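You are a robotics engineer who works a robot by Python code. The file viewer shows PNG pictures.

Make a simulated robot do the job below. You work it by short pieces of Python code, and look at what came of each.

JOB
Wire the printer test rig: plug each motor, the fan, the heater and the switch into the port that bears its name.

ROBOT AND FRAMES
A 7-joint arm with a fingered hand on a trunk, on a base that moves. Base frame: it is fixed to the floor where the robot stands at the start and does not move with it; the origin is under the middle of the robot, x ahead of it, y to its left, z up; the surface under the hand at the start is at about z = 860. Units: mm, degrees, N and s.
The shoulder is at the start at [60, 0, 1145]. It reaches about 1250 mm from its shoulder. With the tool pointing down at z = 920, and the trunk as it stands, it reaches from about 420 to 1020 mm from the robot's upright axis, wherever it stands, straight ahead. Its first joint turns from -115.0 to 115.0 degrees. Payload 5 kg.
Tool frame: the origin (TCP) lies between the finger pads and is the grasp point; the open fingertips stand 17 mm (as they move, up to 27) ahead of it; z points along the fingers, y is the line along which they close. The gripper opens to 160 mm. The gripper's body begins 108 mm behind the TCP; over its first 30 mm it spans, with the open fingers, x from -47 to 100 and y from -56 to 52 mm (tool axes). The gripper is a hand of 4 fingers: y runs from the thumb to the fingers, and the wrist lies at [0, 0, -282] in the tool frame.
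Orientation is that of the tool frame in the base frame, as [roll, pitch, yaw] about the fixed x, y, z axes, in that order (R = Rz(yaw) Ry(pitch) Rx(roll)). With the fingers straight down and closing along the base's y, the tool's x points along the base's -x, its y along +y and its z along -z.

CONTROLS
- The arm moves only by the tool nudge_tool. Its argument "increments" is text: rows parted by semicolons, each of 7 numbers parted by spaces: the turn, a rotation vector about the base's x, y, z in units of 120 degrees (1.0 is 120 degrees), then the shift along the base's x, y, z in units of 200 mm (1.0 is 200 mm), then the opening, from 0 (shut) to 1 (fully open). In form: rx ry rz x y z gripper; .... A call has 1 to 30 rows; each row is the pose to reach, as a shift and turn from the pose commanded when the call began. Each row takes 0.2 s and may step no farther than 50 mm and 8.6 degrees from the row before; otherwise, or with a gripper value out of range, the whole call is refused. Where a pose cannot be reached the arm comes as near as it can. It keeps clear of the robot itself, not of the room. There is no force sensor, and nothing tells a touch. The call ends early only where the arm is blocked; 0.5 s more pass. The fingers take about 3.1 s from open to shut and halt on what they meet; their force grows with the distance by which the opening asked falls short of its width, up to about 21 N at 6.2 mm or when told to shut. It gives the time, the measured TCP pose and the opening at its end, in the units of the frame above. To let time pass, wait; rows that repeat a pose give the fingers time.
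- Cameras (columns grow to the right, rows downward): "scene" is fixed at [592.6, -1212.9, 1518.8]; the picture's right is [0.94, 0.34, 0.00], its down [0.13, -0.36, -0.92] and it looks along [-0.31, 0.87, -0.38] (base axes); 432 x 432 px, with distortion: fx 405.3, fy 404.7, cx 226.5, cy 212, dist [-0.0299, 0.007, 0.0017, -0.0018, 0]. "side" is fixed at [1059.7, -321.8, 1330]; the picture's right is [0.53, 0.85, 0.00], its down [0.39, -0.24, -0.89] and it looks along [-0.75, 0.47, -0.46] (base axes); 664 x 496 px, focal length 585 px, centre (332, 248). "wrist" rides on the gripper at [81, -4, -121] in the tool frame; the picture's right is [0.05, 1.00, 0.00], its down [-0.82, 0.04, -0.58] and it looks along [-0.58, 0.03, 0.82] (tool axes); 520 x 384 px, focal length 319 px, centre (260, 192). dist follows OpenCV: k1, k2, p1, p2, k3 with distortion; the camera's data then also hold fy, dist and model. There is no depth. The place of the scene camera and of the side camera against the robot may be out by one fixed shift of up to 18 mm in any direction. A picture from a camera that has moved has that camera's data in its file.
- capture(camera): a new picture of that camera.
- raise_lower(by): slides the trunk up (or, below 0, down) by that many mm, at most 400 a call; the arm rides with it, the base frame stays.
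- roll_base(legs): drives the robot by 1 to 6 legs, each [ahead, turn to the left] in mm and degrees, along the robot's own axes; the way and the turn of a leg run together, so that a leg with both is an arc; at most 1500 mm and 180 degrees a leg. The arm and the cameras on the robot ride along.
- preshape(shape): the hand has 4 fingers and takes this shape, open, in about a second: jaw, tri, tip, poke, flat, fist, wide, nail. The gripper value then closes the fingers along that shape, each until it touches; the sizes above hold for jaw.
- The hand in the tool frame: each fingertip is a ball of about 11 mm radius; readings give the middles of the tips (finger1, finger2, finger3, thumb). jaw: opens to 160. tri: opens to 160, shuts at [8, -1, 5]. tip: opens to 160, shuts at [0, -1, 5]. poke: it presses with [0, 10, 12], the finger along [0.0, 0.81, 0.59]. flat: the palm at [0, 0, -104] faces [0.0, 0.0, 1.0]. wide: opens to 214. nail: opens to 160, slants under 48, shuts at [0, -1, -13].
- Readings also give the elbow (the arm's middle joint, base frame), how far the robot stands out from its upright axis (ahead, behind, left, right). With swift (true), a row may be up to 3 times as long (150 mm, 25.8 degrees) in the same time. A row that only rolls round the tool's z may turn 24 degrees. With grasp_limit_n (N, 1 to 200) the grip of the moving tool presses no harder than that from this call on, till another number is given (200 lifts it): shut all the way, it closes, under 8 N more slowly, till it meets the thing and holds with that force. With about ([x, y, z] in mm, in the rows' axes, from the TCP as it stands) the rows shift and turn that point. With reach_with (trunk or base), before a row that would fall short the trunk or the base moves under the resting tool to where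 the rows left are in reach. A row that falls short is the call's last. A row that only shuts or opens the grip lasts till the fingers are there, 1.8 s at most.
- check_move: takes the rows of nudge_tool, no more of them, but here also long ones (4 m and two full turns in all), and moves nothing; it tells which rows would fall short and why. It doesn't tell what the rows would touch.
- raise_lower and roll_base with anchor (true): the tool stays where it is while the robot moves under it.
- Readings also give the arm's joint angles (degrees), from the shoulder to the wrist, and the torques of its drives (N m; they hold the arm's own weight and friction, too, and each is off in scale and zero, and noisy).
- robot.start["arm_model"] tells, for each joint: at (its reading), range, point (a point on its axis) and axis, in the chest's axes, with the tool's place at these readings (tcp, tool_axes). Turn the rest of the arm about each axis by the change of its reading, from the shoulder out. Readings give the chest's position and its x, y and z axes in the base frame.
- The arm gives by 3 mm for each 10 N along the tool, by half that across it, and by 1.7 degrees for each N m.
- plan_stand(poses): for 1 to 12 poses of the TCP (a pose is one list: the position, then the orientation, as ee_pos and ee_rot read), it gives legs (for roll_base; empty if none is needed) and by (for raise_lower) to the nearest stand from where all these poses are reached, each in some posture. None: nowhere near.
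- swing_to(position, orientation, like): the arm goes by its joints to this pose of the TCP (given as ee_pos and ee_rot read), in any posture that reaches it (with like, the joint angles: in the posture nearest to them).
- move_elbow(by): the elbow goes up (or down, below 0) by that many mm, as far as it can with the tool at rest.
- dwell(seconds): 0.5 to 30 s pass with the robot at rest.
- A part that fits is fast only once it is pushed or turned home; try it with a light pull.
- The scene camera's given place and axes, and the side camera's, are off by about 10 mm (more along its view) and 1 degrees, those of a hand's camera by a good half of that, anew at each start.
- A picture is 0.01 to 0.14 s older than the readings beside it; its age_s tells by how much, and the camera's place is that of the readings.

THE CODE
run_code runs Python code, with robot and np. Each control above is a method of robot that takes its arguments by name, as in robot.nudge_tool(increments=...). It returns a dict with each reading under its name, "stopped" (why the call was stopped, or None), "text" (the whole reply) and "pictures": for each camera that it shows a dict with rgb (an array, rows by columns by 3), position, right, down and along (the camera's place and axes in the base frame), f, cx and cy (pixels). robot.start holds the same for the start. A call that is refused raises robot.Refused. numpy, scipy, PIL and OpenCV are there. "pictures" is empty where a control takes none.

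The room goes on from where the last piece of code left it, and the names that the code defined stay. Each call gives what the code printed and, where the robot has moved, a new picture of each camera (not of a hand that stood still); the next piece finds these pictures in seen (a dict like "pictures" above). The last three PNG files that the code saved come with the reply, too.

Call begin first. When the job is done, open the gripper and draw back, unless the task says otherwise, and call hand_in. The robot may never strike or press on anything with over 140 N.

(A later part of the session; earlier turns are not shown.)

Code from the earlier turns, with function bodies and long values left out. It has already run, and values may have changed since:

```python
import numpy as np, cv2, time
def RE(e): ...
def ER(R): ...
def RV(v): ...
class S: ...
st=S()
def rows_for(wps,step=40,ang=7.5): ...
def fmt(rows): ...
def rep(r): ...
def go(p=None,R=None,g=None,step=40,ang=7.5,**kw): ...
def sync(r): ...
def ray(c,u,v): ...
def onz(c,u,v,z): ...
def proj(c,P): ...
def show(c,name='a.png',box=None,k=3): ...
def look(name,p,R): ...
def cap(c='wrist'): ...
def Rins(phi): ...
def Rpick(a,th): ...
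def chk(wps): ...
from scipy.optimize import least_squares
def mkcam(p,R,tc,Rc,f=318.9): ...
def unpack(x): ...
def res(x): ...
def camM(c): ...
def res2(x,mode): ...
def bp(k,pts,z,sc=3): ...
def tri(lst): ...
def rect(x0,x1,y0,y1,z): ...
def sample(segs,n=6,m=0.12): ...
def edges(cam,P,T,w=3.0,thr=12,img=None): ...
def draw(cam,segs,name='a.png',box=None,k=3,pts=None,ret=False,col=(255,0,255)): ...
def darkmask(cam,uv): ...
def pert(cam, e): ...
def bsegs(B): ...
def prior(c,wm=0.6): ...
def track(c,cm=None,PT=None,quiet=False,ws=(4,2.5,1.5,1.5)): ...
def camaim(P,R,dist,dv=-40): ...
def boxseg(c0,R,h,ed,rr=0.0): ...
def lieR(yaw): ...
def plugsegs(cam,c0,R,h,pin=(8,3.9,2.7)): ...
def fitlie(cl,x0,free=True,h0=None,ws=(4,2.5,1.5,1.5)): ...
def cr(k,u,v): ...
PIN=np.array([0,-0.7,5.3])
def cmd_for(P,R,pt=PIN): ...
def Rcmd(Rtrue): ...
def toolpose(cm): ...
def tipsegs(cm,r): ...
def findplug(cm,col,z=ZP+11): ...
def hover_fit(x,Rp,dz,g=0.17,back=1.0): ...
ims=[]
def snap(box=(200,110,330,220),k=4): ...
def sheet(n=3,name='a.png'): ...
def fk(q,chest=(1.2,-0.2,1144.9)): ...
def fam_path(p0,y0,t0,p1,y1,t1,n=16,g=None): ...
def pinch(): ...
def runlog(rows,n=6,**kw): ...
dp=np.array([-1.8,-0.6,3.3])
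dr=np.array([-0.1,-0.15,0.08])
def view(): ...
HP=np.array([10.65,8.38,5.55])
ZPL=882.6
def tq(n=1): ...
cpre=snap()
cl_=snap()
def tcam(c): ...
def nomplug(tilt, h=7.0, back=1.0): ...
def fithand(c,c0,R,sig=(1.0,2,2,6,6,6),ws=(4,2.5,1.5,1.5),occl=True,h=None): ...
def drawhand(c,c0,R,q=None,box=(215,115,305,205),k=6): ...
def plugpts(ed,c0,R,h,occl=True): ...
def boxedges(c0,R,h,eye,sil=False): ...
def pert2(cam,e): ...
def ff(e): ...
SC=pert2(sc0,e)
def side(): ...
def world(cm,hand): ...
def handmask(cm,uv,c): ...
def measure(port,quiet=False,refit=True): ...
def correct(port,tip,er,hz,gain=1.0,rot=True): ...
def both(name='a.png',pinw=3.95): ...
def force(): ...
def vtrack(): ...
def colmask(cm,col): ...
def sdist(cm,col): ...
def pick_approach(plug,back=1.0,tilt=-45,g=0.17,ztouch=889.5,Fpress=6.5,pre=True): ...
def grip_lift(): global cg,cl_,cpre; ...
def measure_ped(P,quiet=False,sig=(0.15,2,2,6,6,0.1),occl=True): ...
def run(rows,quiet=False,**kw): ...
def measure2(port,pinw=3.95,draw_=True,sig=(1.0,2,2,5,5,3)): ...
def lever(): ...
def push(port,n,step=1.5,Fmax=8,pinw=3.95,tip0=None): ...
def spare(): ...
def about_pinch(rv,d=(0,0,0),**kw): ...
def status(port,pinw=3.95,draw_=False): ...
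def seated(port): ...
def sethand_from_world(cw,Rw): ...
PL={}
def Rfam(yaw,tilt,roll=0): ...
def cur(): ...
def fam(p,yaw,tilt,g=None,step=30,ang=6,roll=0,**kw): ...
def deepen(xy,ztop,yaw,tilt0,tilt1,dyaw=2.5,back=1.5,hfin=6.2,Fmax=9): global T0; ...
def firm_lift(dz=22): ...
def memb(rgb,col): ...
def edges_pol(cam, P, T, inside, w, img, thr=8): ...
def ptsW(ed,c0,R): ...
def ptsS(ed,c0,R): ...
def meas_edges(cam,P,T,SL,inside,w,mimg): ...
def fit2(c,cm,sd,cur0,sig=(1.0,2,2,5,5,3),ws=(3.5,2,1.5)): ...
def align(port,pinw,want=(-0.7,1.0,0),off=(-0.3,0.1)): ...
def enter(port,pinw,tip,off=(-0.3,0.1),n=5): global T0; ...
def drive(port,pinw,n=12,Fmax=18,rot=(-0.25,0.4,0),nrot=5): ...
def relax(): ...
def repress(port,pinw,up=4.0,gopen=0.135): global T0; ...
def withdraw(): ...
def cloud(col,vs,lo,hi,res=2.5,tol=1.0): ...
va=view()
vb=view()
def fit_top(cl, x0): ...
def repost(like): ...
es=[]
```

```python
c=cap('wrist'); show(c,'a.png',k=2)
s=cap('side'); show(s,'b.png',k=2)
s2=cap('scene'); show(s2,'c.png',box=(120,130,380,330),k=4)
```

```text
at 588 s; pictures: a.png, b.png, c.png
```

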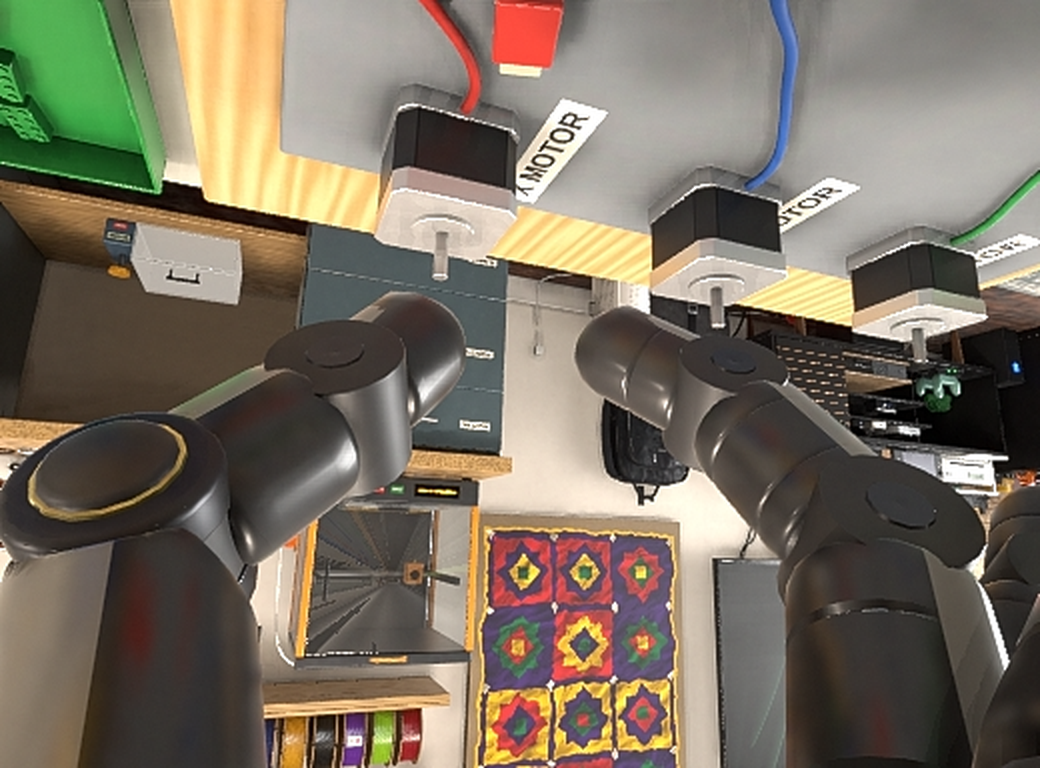

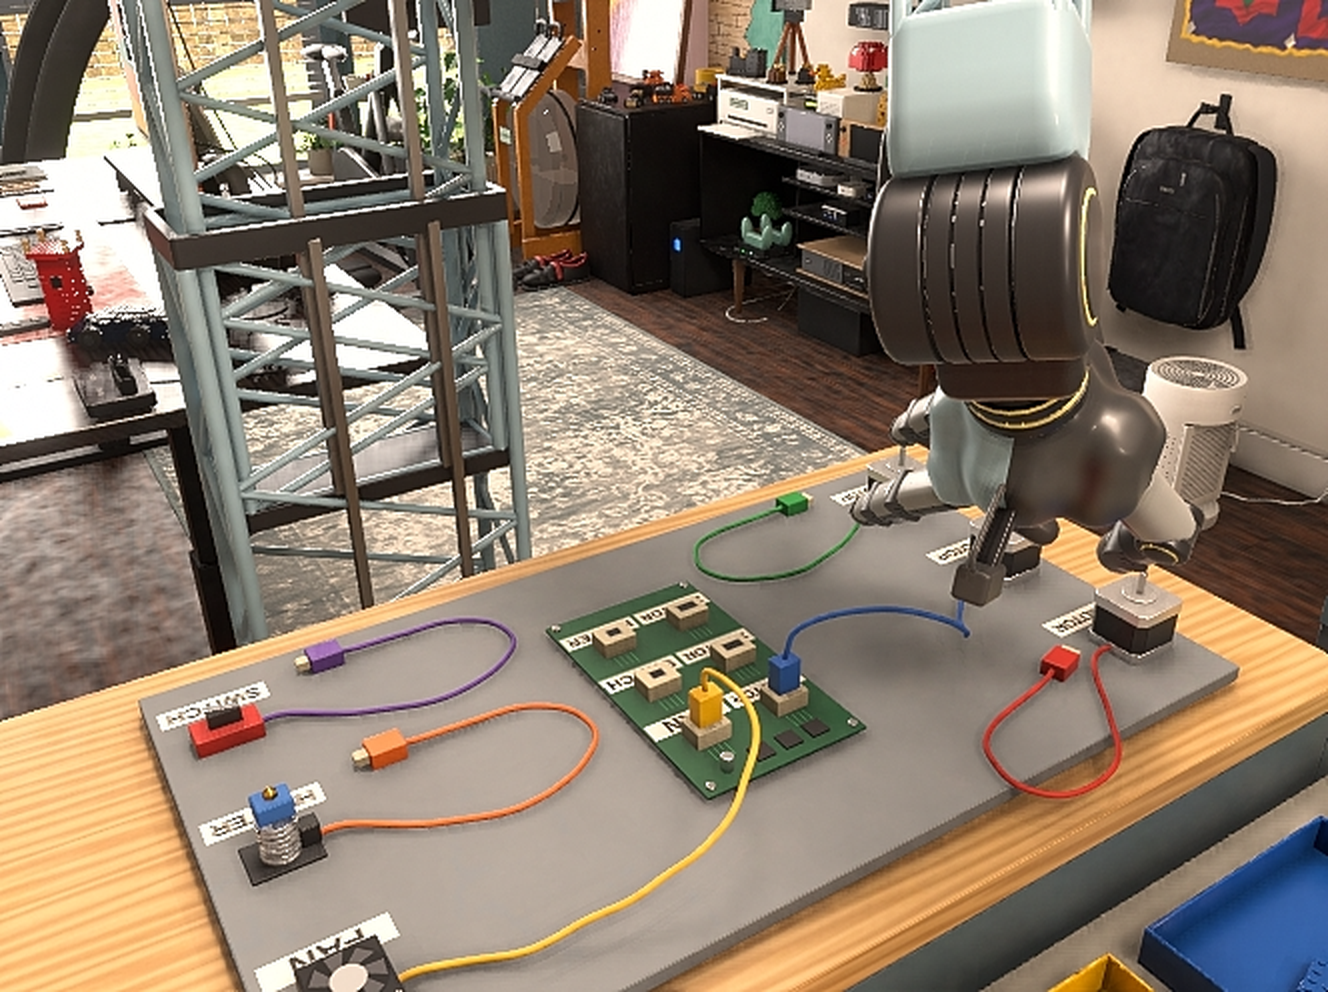

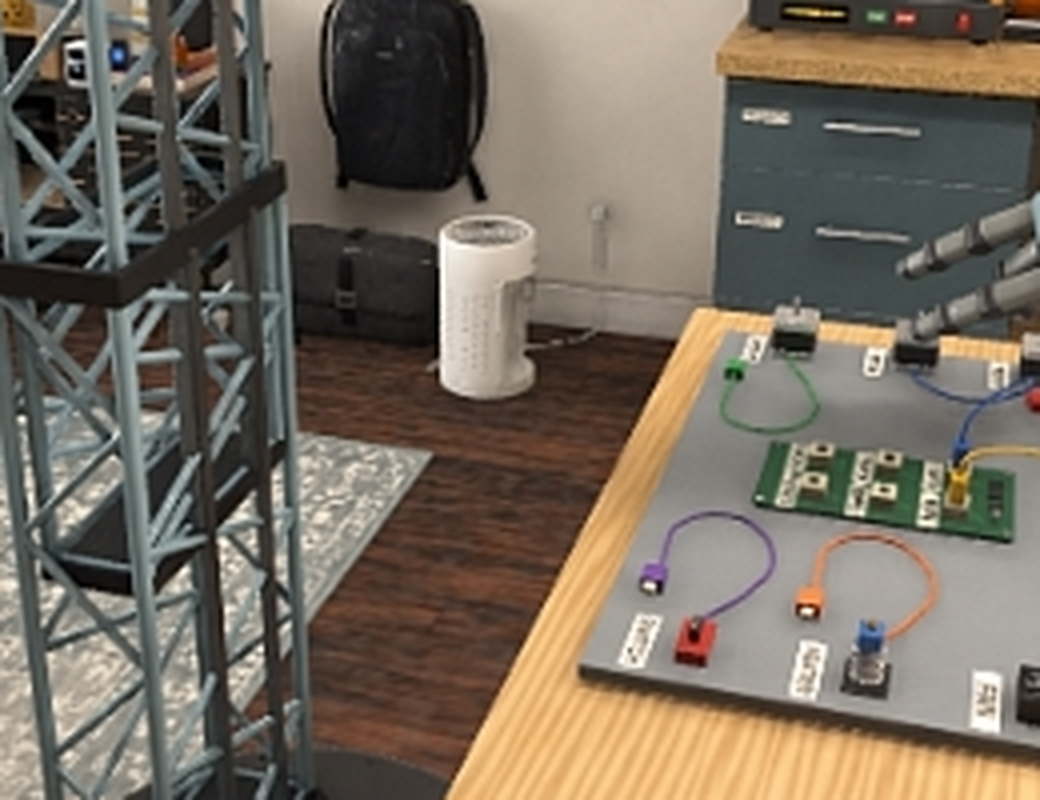

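```python
plug=np.array([674.05,213.3,ZPL,105.8]); a=lieR(plug[3])[:,0]; w=lieR(plug[3])[:,1]
t=plug[:3]-1.0*a
ims.clear()
fam([t[0],t[1],935],-72,-41,g=0.15,step=15,quiet=True); snap(box=(160,40,360,220),k=3)
s=side(); show(s,'b.png',box=(400,230,620,410),k=5)
fam([t[0],t[1],905],-73,-41,step=10,quiet=True)
cm=view(); xn=fitlie([cm],np.r_[plug,HP],free=False,ws=(6,4,2.5,1.5)); p_,R_=toolpose(cm); pv=p_+R_@PIN
off=xn[:3]-pv; print(xn[:4],'plug rel pinch (a,w,z)',off@a,off@w,off[2])
ims.append(draw(cm,plugsegs(cm,xn[:3],lieR(xn[3]),HP),box=(160,40,360,220),k=3,ret=True)); sheet(2)
s=side(); show(s,'c.png',box=(400,230,620,410),k=5)
print(st.last['joint angles'] if 'joint angles' in st.last else st.last.keys())
```

```text
[674.27 211.11 882.49 106.14] plug rel pinch (a,w,z) -0.10637099009018354 0.16749472860474635 -21.489448493024952
[-17.1, 79.4, -19.5, 86.4, 79.1, 62.1, 105.4]
at 591 s; pictures: scene, wrist, side, b.png, a.png, c.png
```

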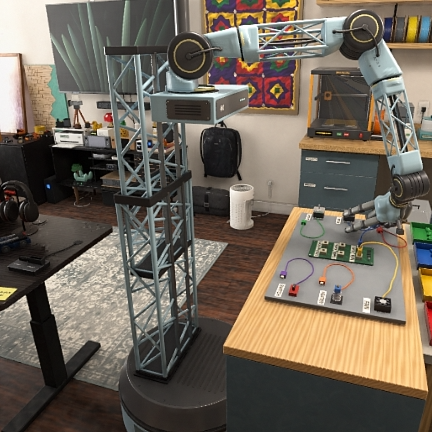

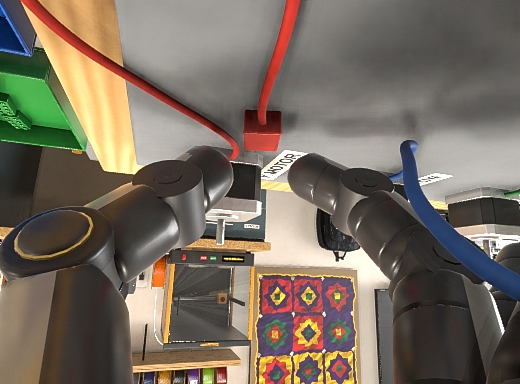

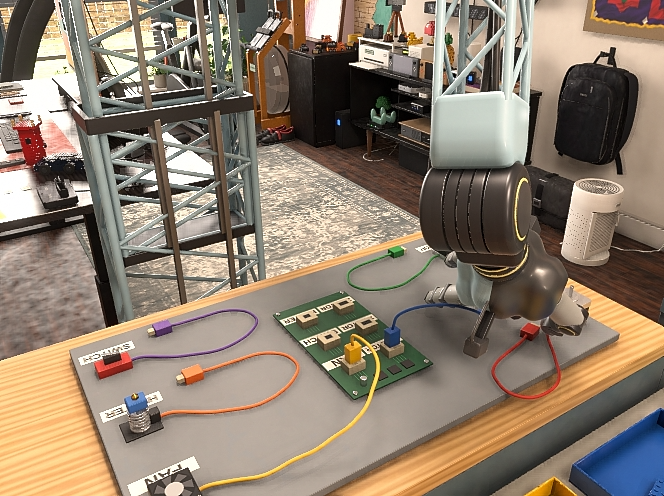

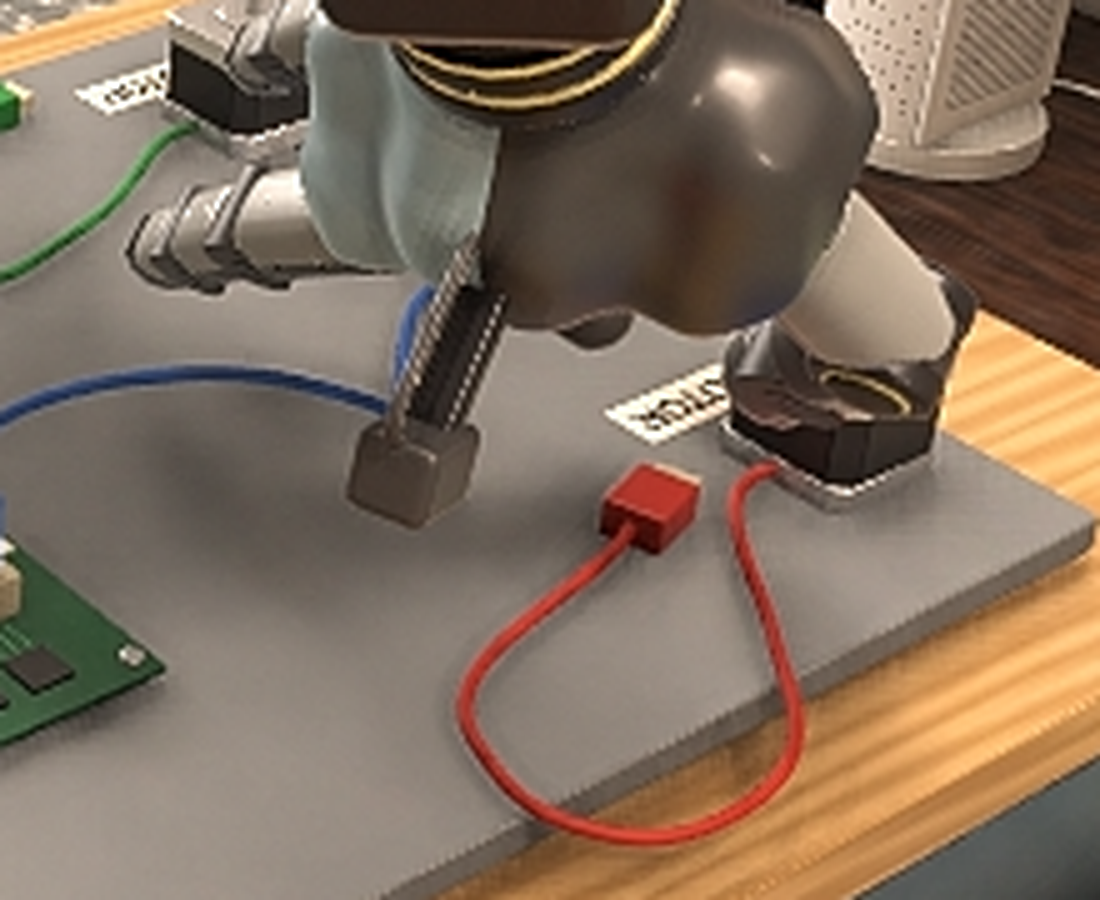

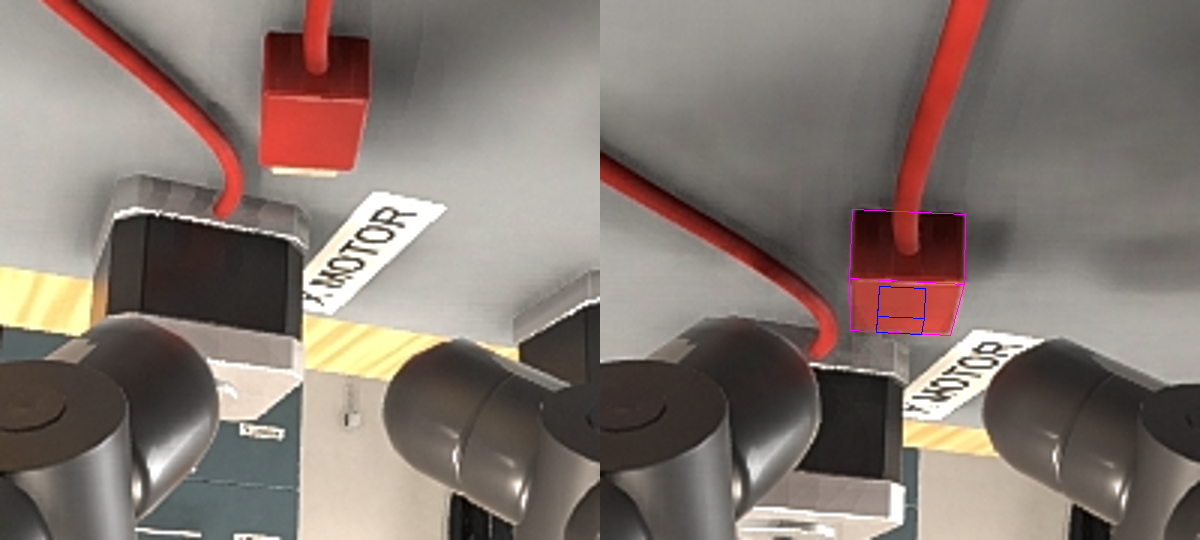

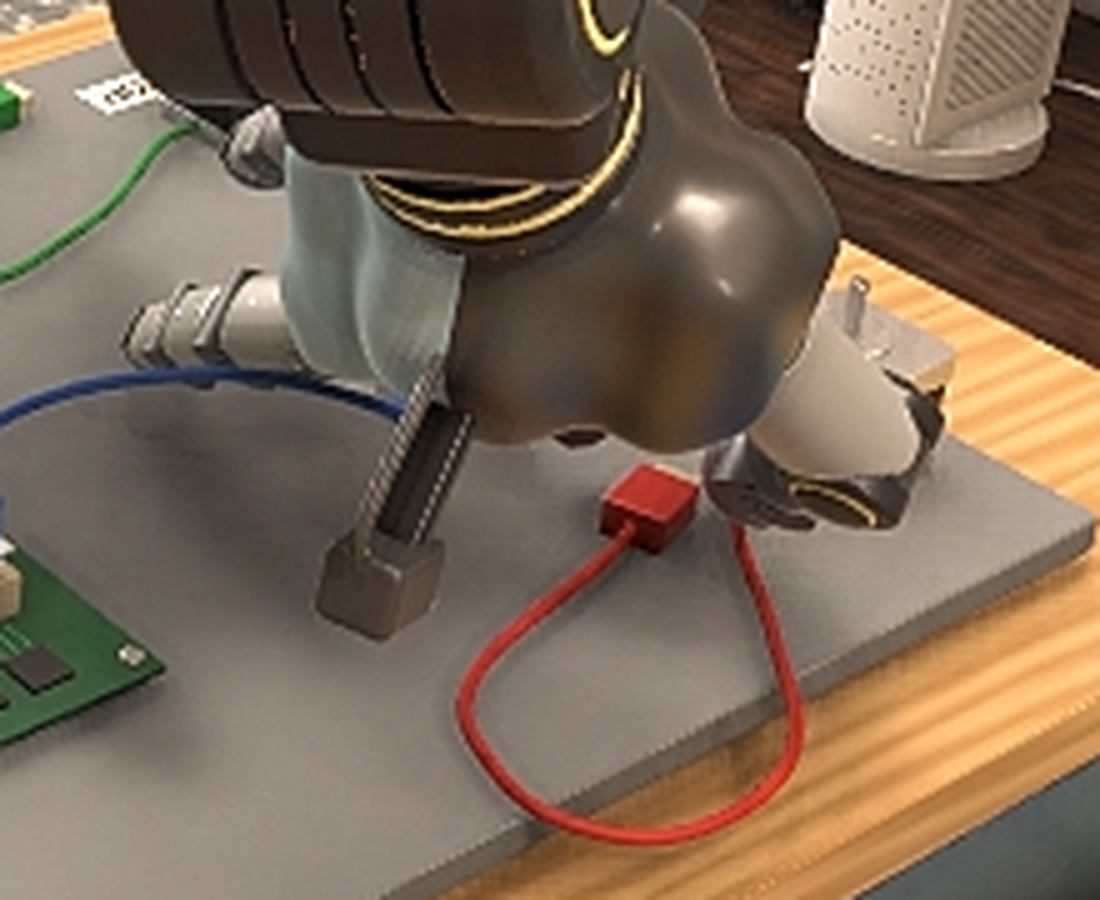

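```python
bx=(160,60,360,240)
fam([t[0],t[1]-0.5,894.5],-73,-41,step=4,quiet=True); T0=tq(2); snap(box=bx,k=3)
p1=np.array([t[0],t[1]-0.5,894.5])
fam(p1+w*7-a*1,-71,-41,step=2.5,quiet=True); snap(box=bx,k=3)
fam(p1+w*15-a*2,-68,-41,step=2.5,quiet=True); snap(box=bx,k=3); print((tq(1)-T0)[4:])
sheet(3)
s=side(); show(s,'c.png',box=(400,230,620,410),k=5)
```

```text
[-0.05 -0.05  0.  ]
at 596 s; pictures: scene, wrist, side, a.png, c.png
```

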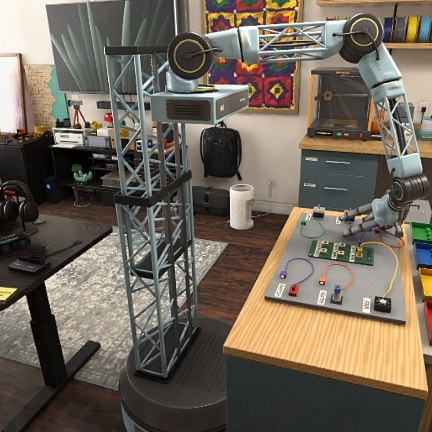

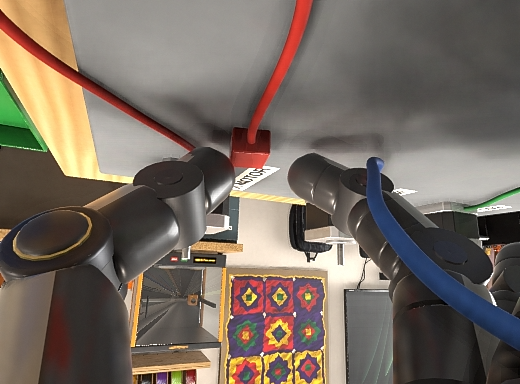

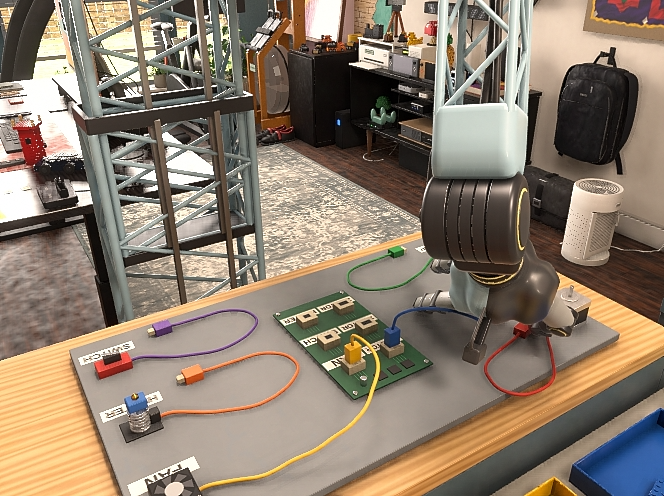

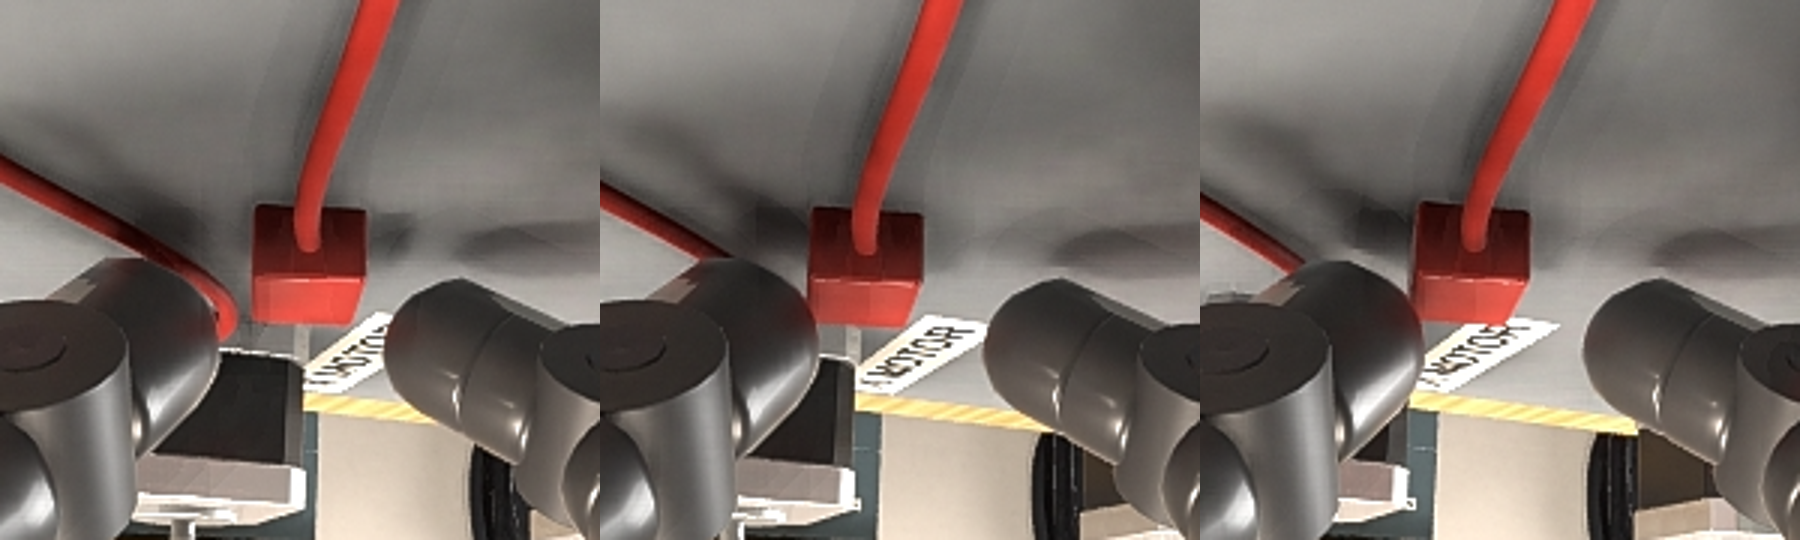

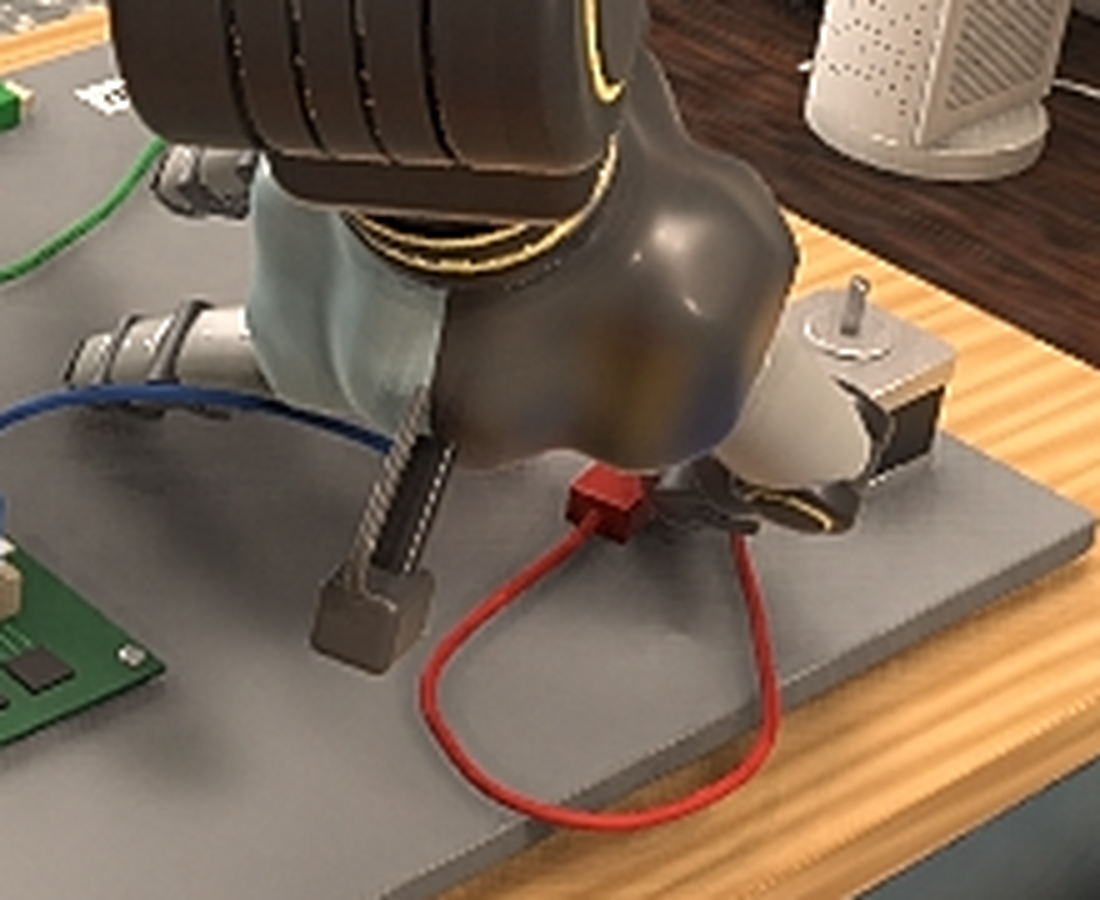

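```python
fam(p1+w*21-a*2.5,-67,-41,step=2.5,quiet=True); snap(box=bx,k=3)
fam(p1+w*16.5-a*2.5,-67,-41,step=2.5,quiet=True)
cm=view(); p_,R_=toolpose(cm); pv=p_+R_@PIN
xn=fitlie([cm],np.r_[pv[0],pv[1],ZPL,110,HP],free=False,ws=(8,6,4,2.5,1.5))
a2=lieR(xn[3])[:,0]; w2=lieR(xn[3])[:,1]; off=xn[:3]-pv; print(xn[:4],pv,pinch(),'plug rel pinch (a,w,z)',off@a2,off@w2,off[2])
ims.append(draw(cm,plugsegs(cm,xn[:3],lieR(xn[3]),HP),box=bx,k=3,ret=True)); sheet(2)
for uv in [(190,148),(160,128),(120,103)]: print(onz(cm,*uv,879))
s=side(); show(s,'c.png',box=(340,230,620,410),k=5)
```

```text
[661.53 207.3  882.52 104.34] [659.96 204.67 894.8 ] [659.13 204.94 894.5 ] plug rel pinch (a,w,z) 2.1652628175661888 -2.1701511621424916 -12.285260956561501
[688.42 227.27 879.  ]
[705.15 209.76 879.  ]
[721.29 194.18 879.  ]
at 598 s; pictures: scene, wrist, side, a.png, c.png
```

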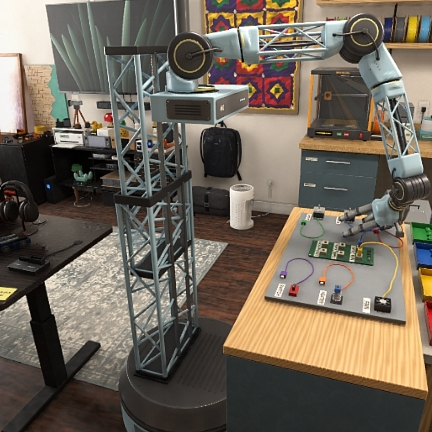

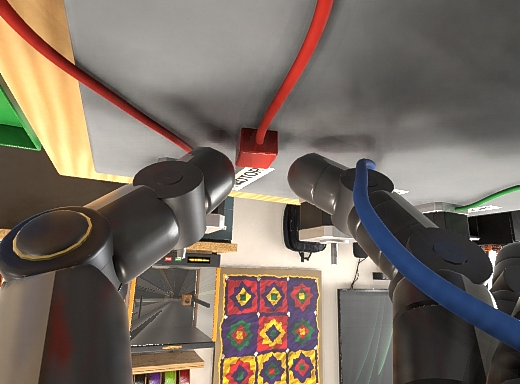

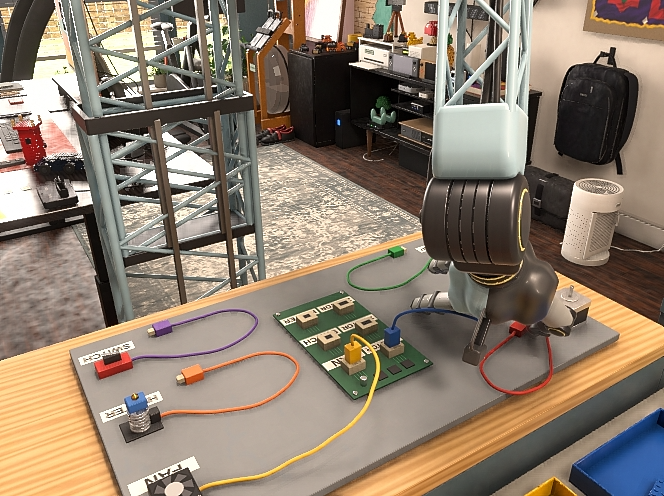

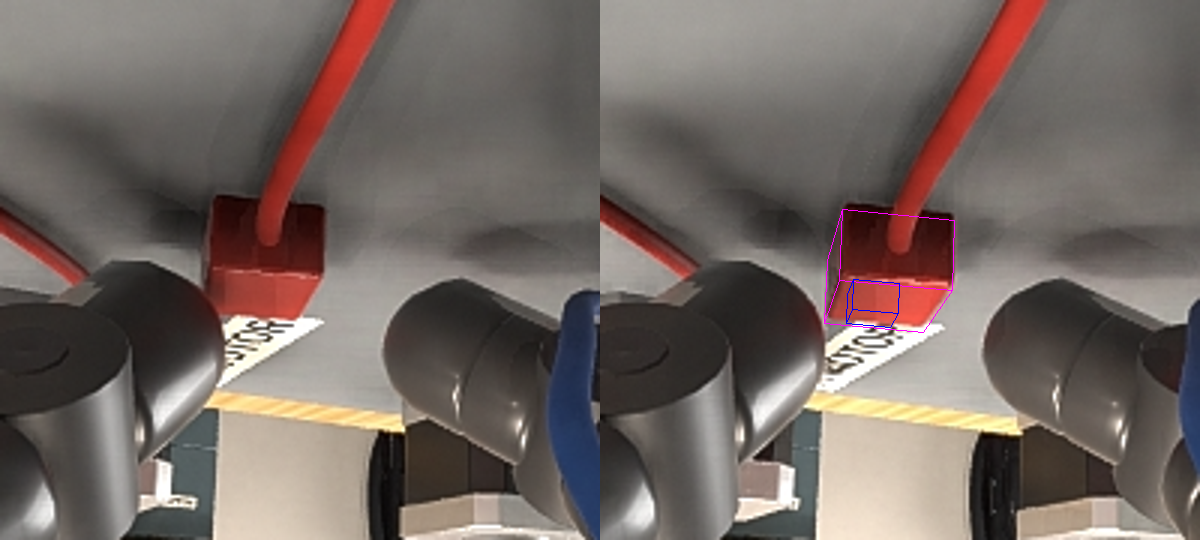

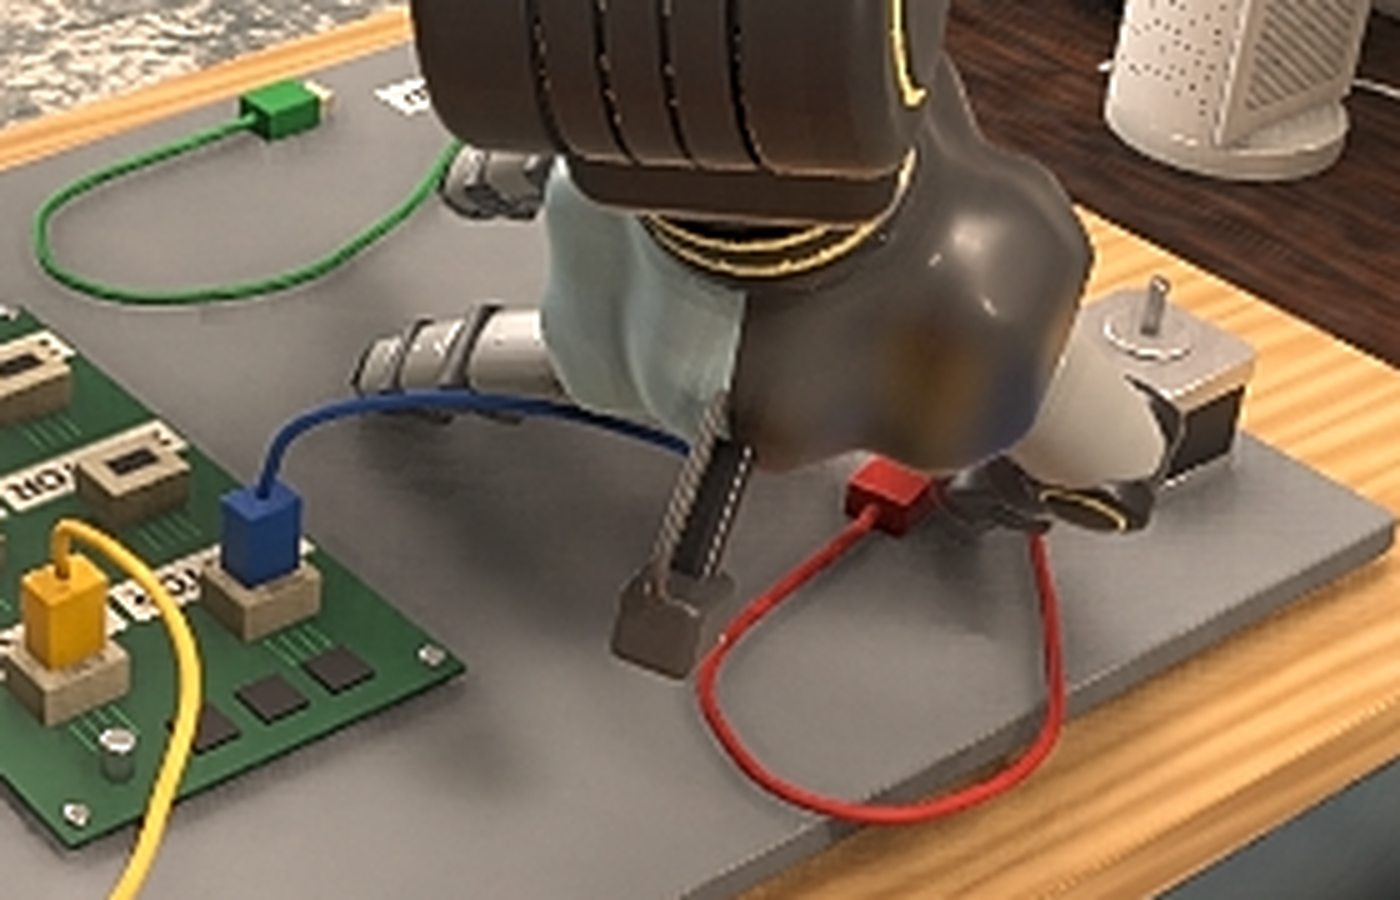

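```python
uvs=np.array([(239.7,128),(278,131),(239,151.7),(277,154.3),(238.7,167.3),(270.7,168.7)])
loc=np.array([(-1,-1,-1),(-1,1,-1),(-1,-1,1),(-1,1,1),(1,-1,1),(1,1,1)])*HP
so=least_squares(lambda x:np.r_[(proj(cm,x[:3]+loc@lieR(x[3]).T)-uvs).ravel(),(x[2]-ZPL)/0.5],[660,206,ZPL,110]); print(so.x,so.fun)
xn=fitlie([cm],np.r_[so.x,HP],free=False,ws=(2.5,1.5,1.5)); print(xn[:4])
a2=lieR(xn[3])[:,0]; w2=lieR(xn[3])[:,1]; off=xn[:3]-pv; print('plug rel pinch (a,w,z)',off@a2,off@w2,off[2])
draw(cm,plugsegs(cm,xn[:3],lieR(xn[3]),HP),box=(200,100,330,210),k=7)
```

```text
[661.73 205.3  882.37 109.56] [ 0.14  0.13 -0.11 -0.41 -0.33  0.42  0.43  0.11 -0.94 -0.16  0.79  0.31 -0.46]
[661.47 205.   882.33 109.76]
plug rel pinch (a,w,z) -0.19756721685659434 -1.5325456712535286 -12.46861368069699
at 598 s; pictures: a.png
```

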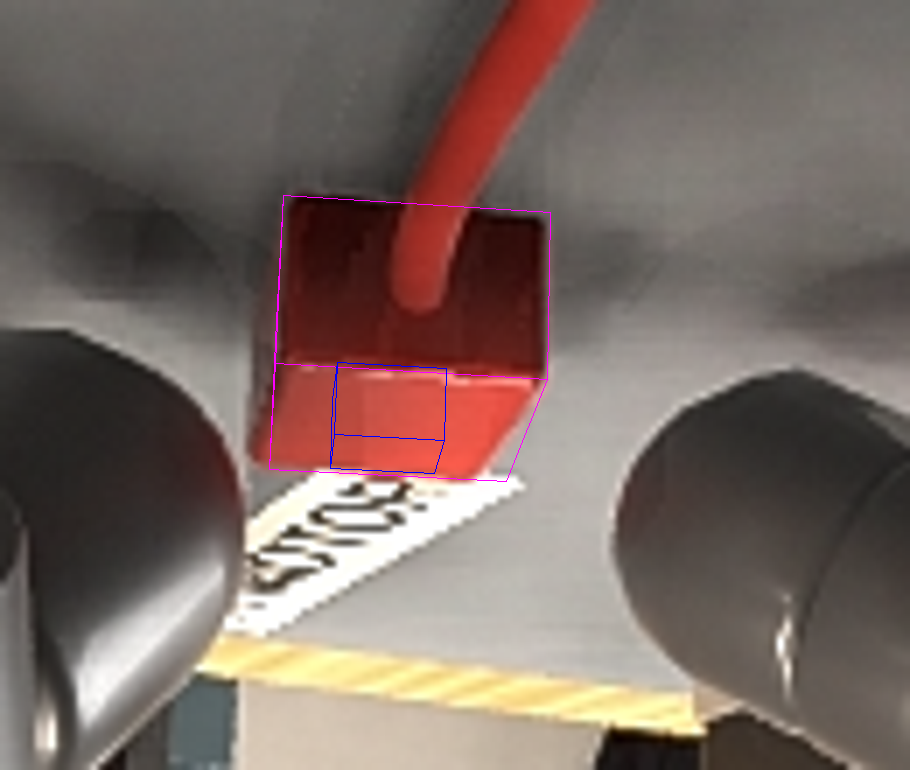

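```python
uvs=np.array([(288,195),(551,212),(276,363),(546,379),(249,462),(485,480)])/7+[200,100]
so=least_squares(lambda x:np.r_[(proj(cm,x[:3]+loc@lieR(x[3]).T)-uvs).ravel(),(x[2]-ZPL)/0.5],[660,206,ZPL,110]); print(so.x,so.fun)
xn=so.x; a2=lieR(xn[3])[:,0]; w2=lieR(xn[3])[:,1]; off=xn[:3]-pv; print('plug rel pinch (a,w,z)',off@a2,off@w2,off[2])
tgt=pinch()+off-1.0*a2; yaw=xn[3]-180; print(tgt,yaw)
tgt[2]=889.5
fam(tgt+[0,0,5],yaw,-41,g=0.15,step=2,ang=2,quiet=True); T0=tq(3); snap()
for dz in np.arange(2.5,-5.1,-1.0):
    r=fam(tgt+[0,0,dz],yaw,-41,quiet=True); d=tq(2)-T0; F=abs(d[5])/lever(); print('  ',dz,d[4:],'F %.1f'%F,r['ee_pos'][2])
    if F>5: break
snap(); sheet(2)
```

```text
[662.3  204.74 882.46 105.86] [-0.45 -0.69 -0.08  0.39  0.1  -0.51  0.19  0.38  0.13  0.4   0.12  0.37 -0.28]
plug rel pinch (a,w,z) -0.5655484401638431 -2.275982334903406 -12.343069273236665
[661.74 204.06 882.16] -74.13885408121693
   2.5 [-0.04  0.03 -0.12] F 0.2 895.6
   1.5 [-0.11  0.06 -0.06] F 0.3 893.8
   0.5 [-0.14 -0.85 -0.03] F 4.5 895.0
   -0.5 [-0.13 -1.47 -0.01] F 7.8 895.0
at 606 s; pictures: scene, wrist, side, a.png
```

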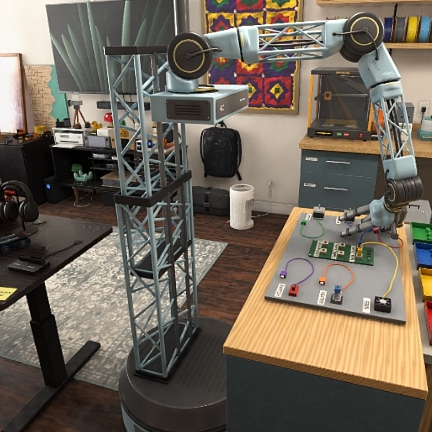

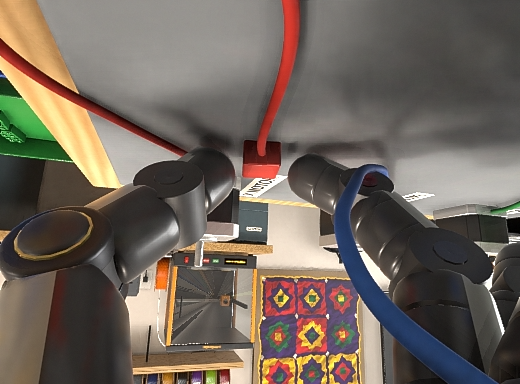

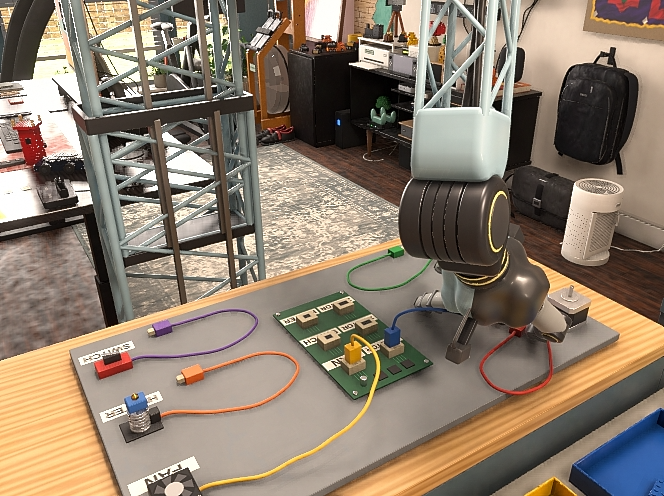

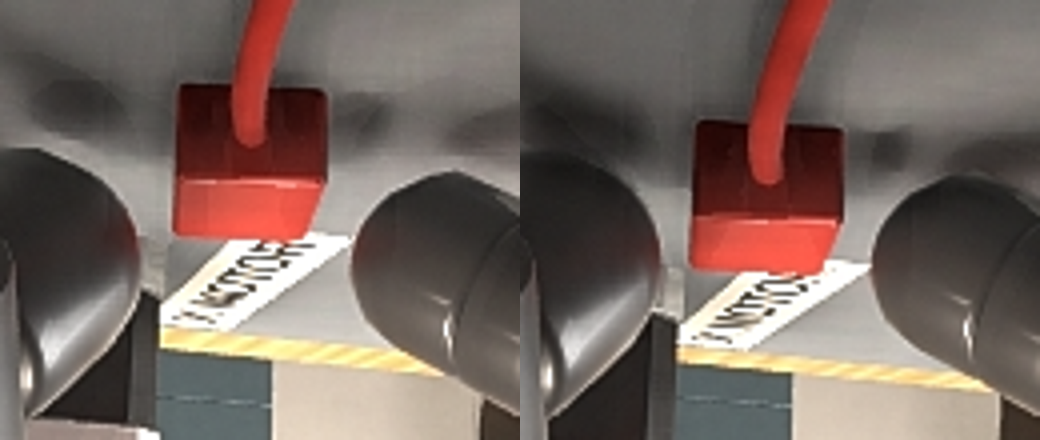

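```python
ims.clear()
ims.append(draw(prior(cpre),[],box=(200,110,330,220),k=4,ret=True))
grip_lift(); sheet(4)
s=side(); show(s,'c.png',box=(340,230,620,410),k=5)
```

```text
8.5 [[29.7, 110.0, -4.5], [-0.9, 15.5, 6.9], [-30.2, 108.9, -2.7], [-0.7, -18.9, 5.3]]
at 610 s; pictures: scene, wrist, side, c.png
```

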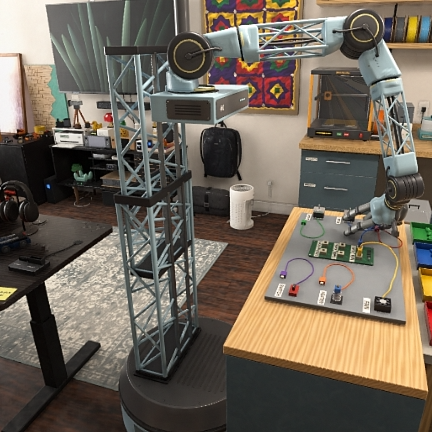

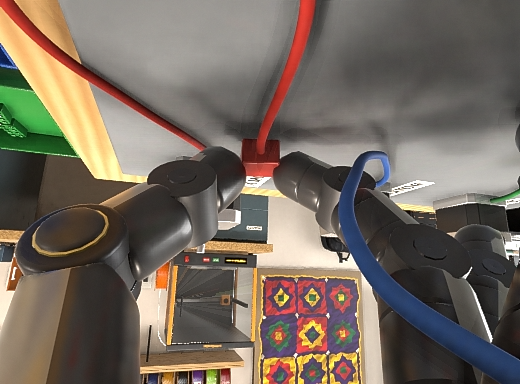

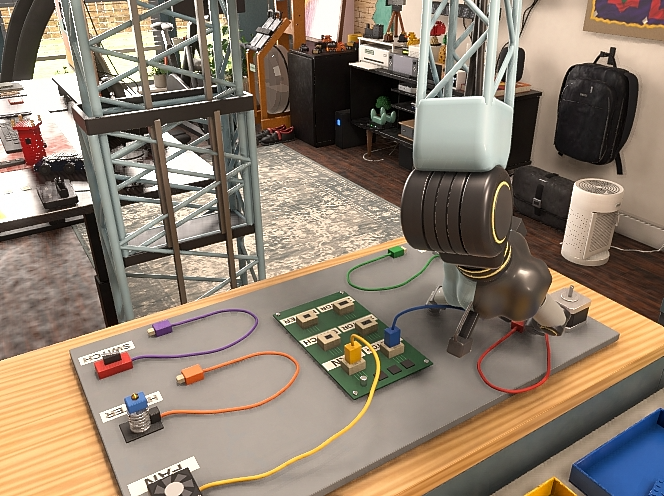

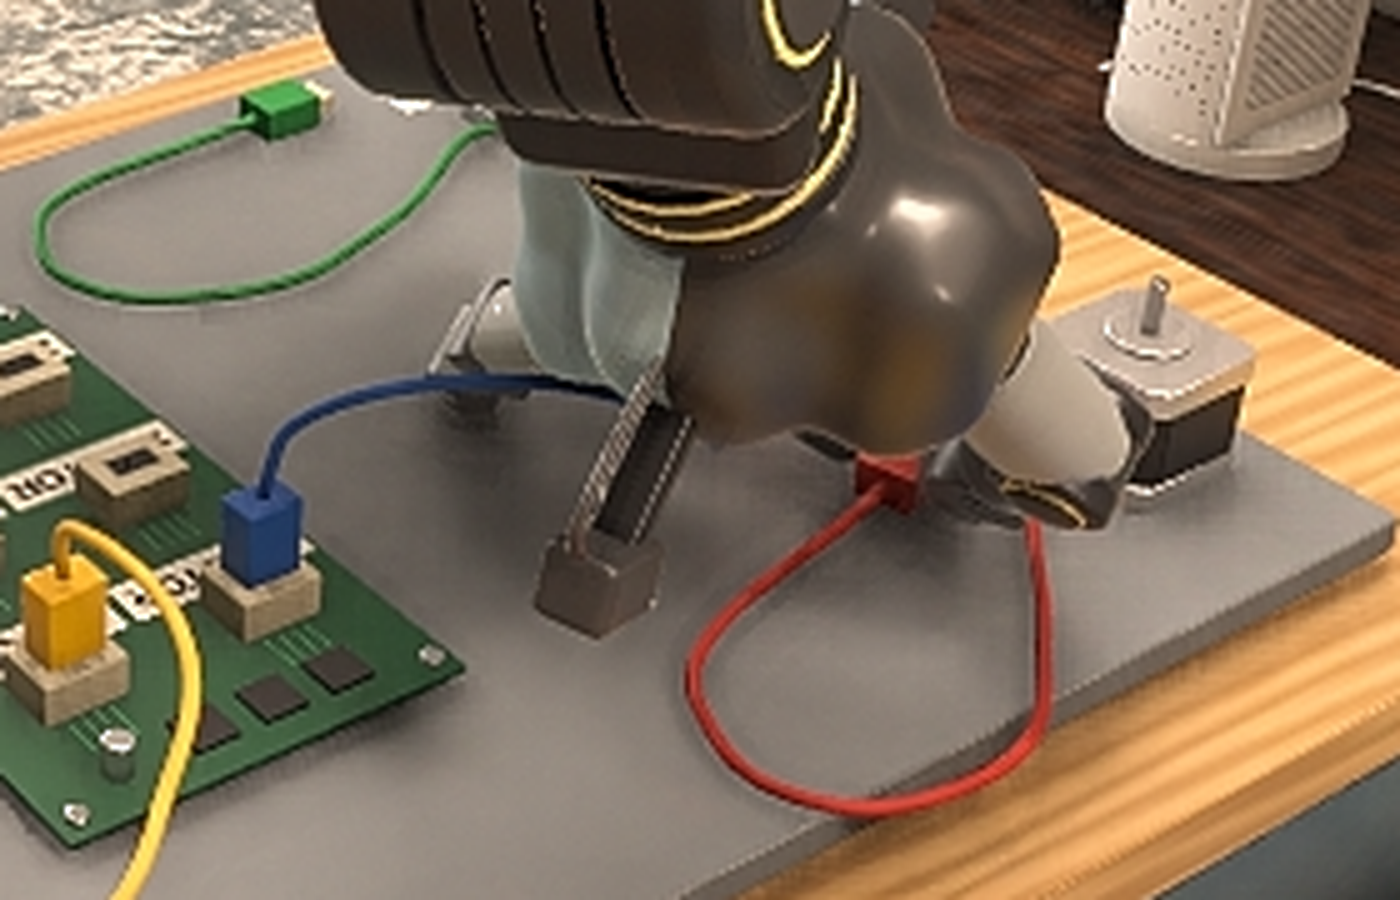

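```python
ims.clear(); ims.append(draw(prior(cl_),[],box=(200,110,330,220),k=4,ret=True))
p0,y0,t0,_=cur()
fam(p0+[0,0,20],y0,t0,step=4,quiet=True); snap()
fam(p0+[4,0,55],y0,t0,step=6,quiet=True); c=snap(); sheet(3); print(st.last['finger_gap'],cur())
s=side(); show(s,'c.png',box=(340,200,620,410),k=5)
```

```text
8.5 (array([665.74, 204.06, 954.  ]), np.float64(-74.13885408121693), np.float64(-41.00000000000001), np.float64(1.3529886672064386e-14))
at 613 s; pictures: scene, wrist, side, a.png, c.png
```

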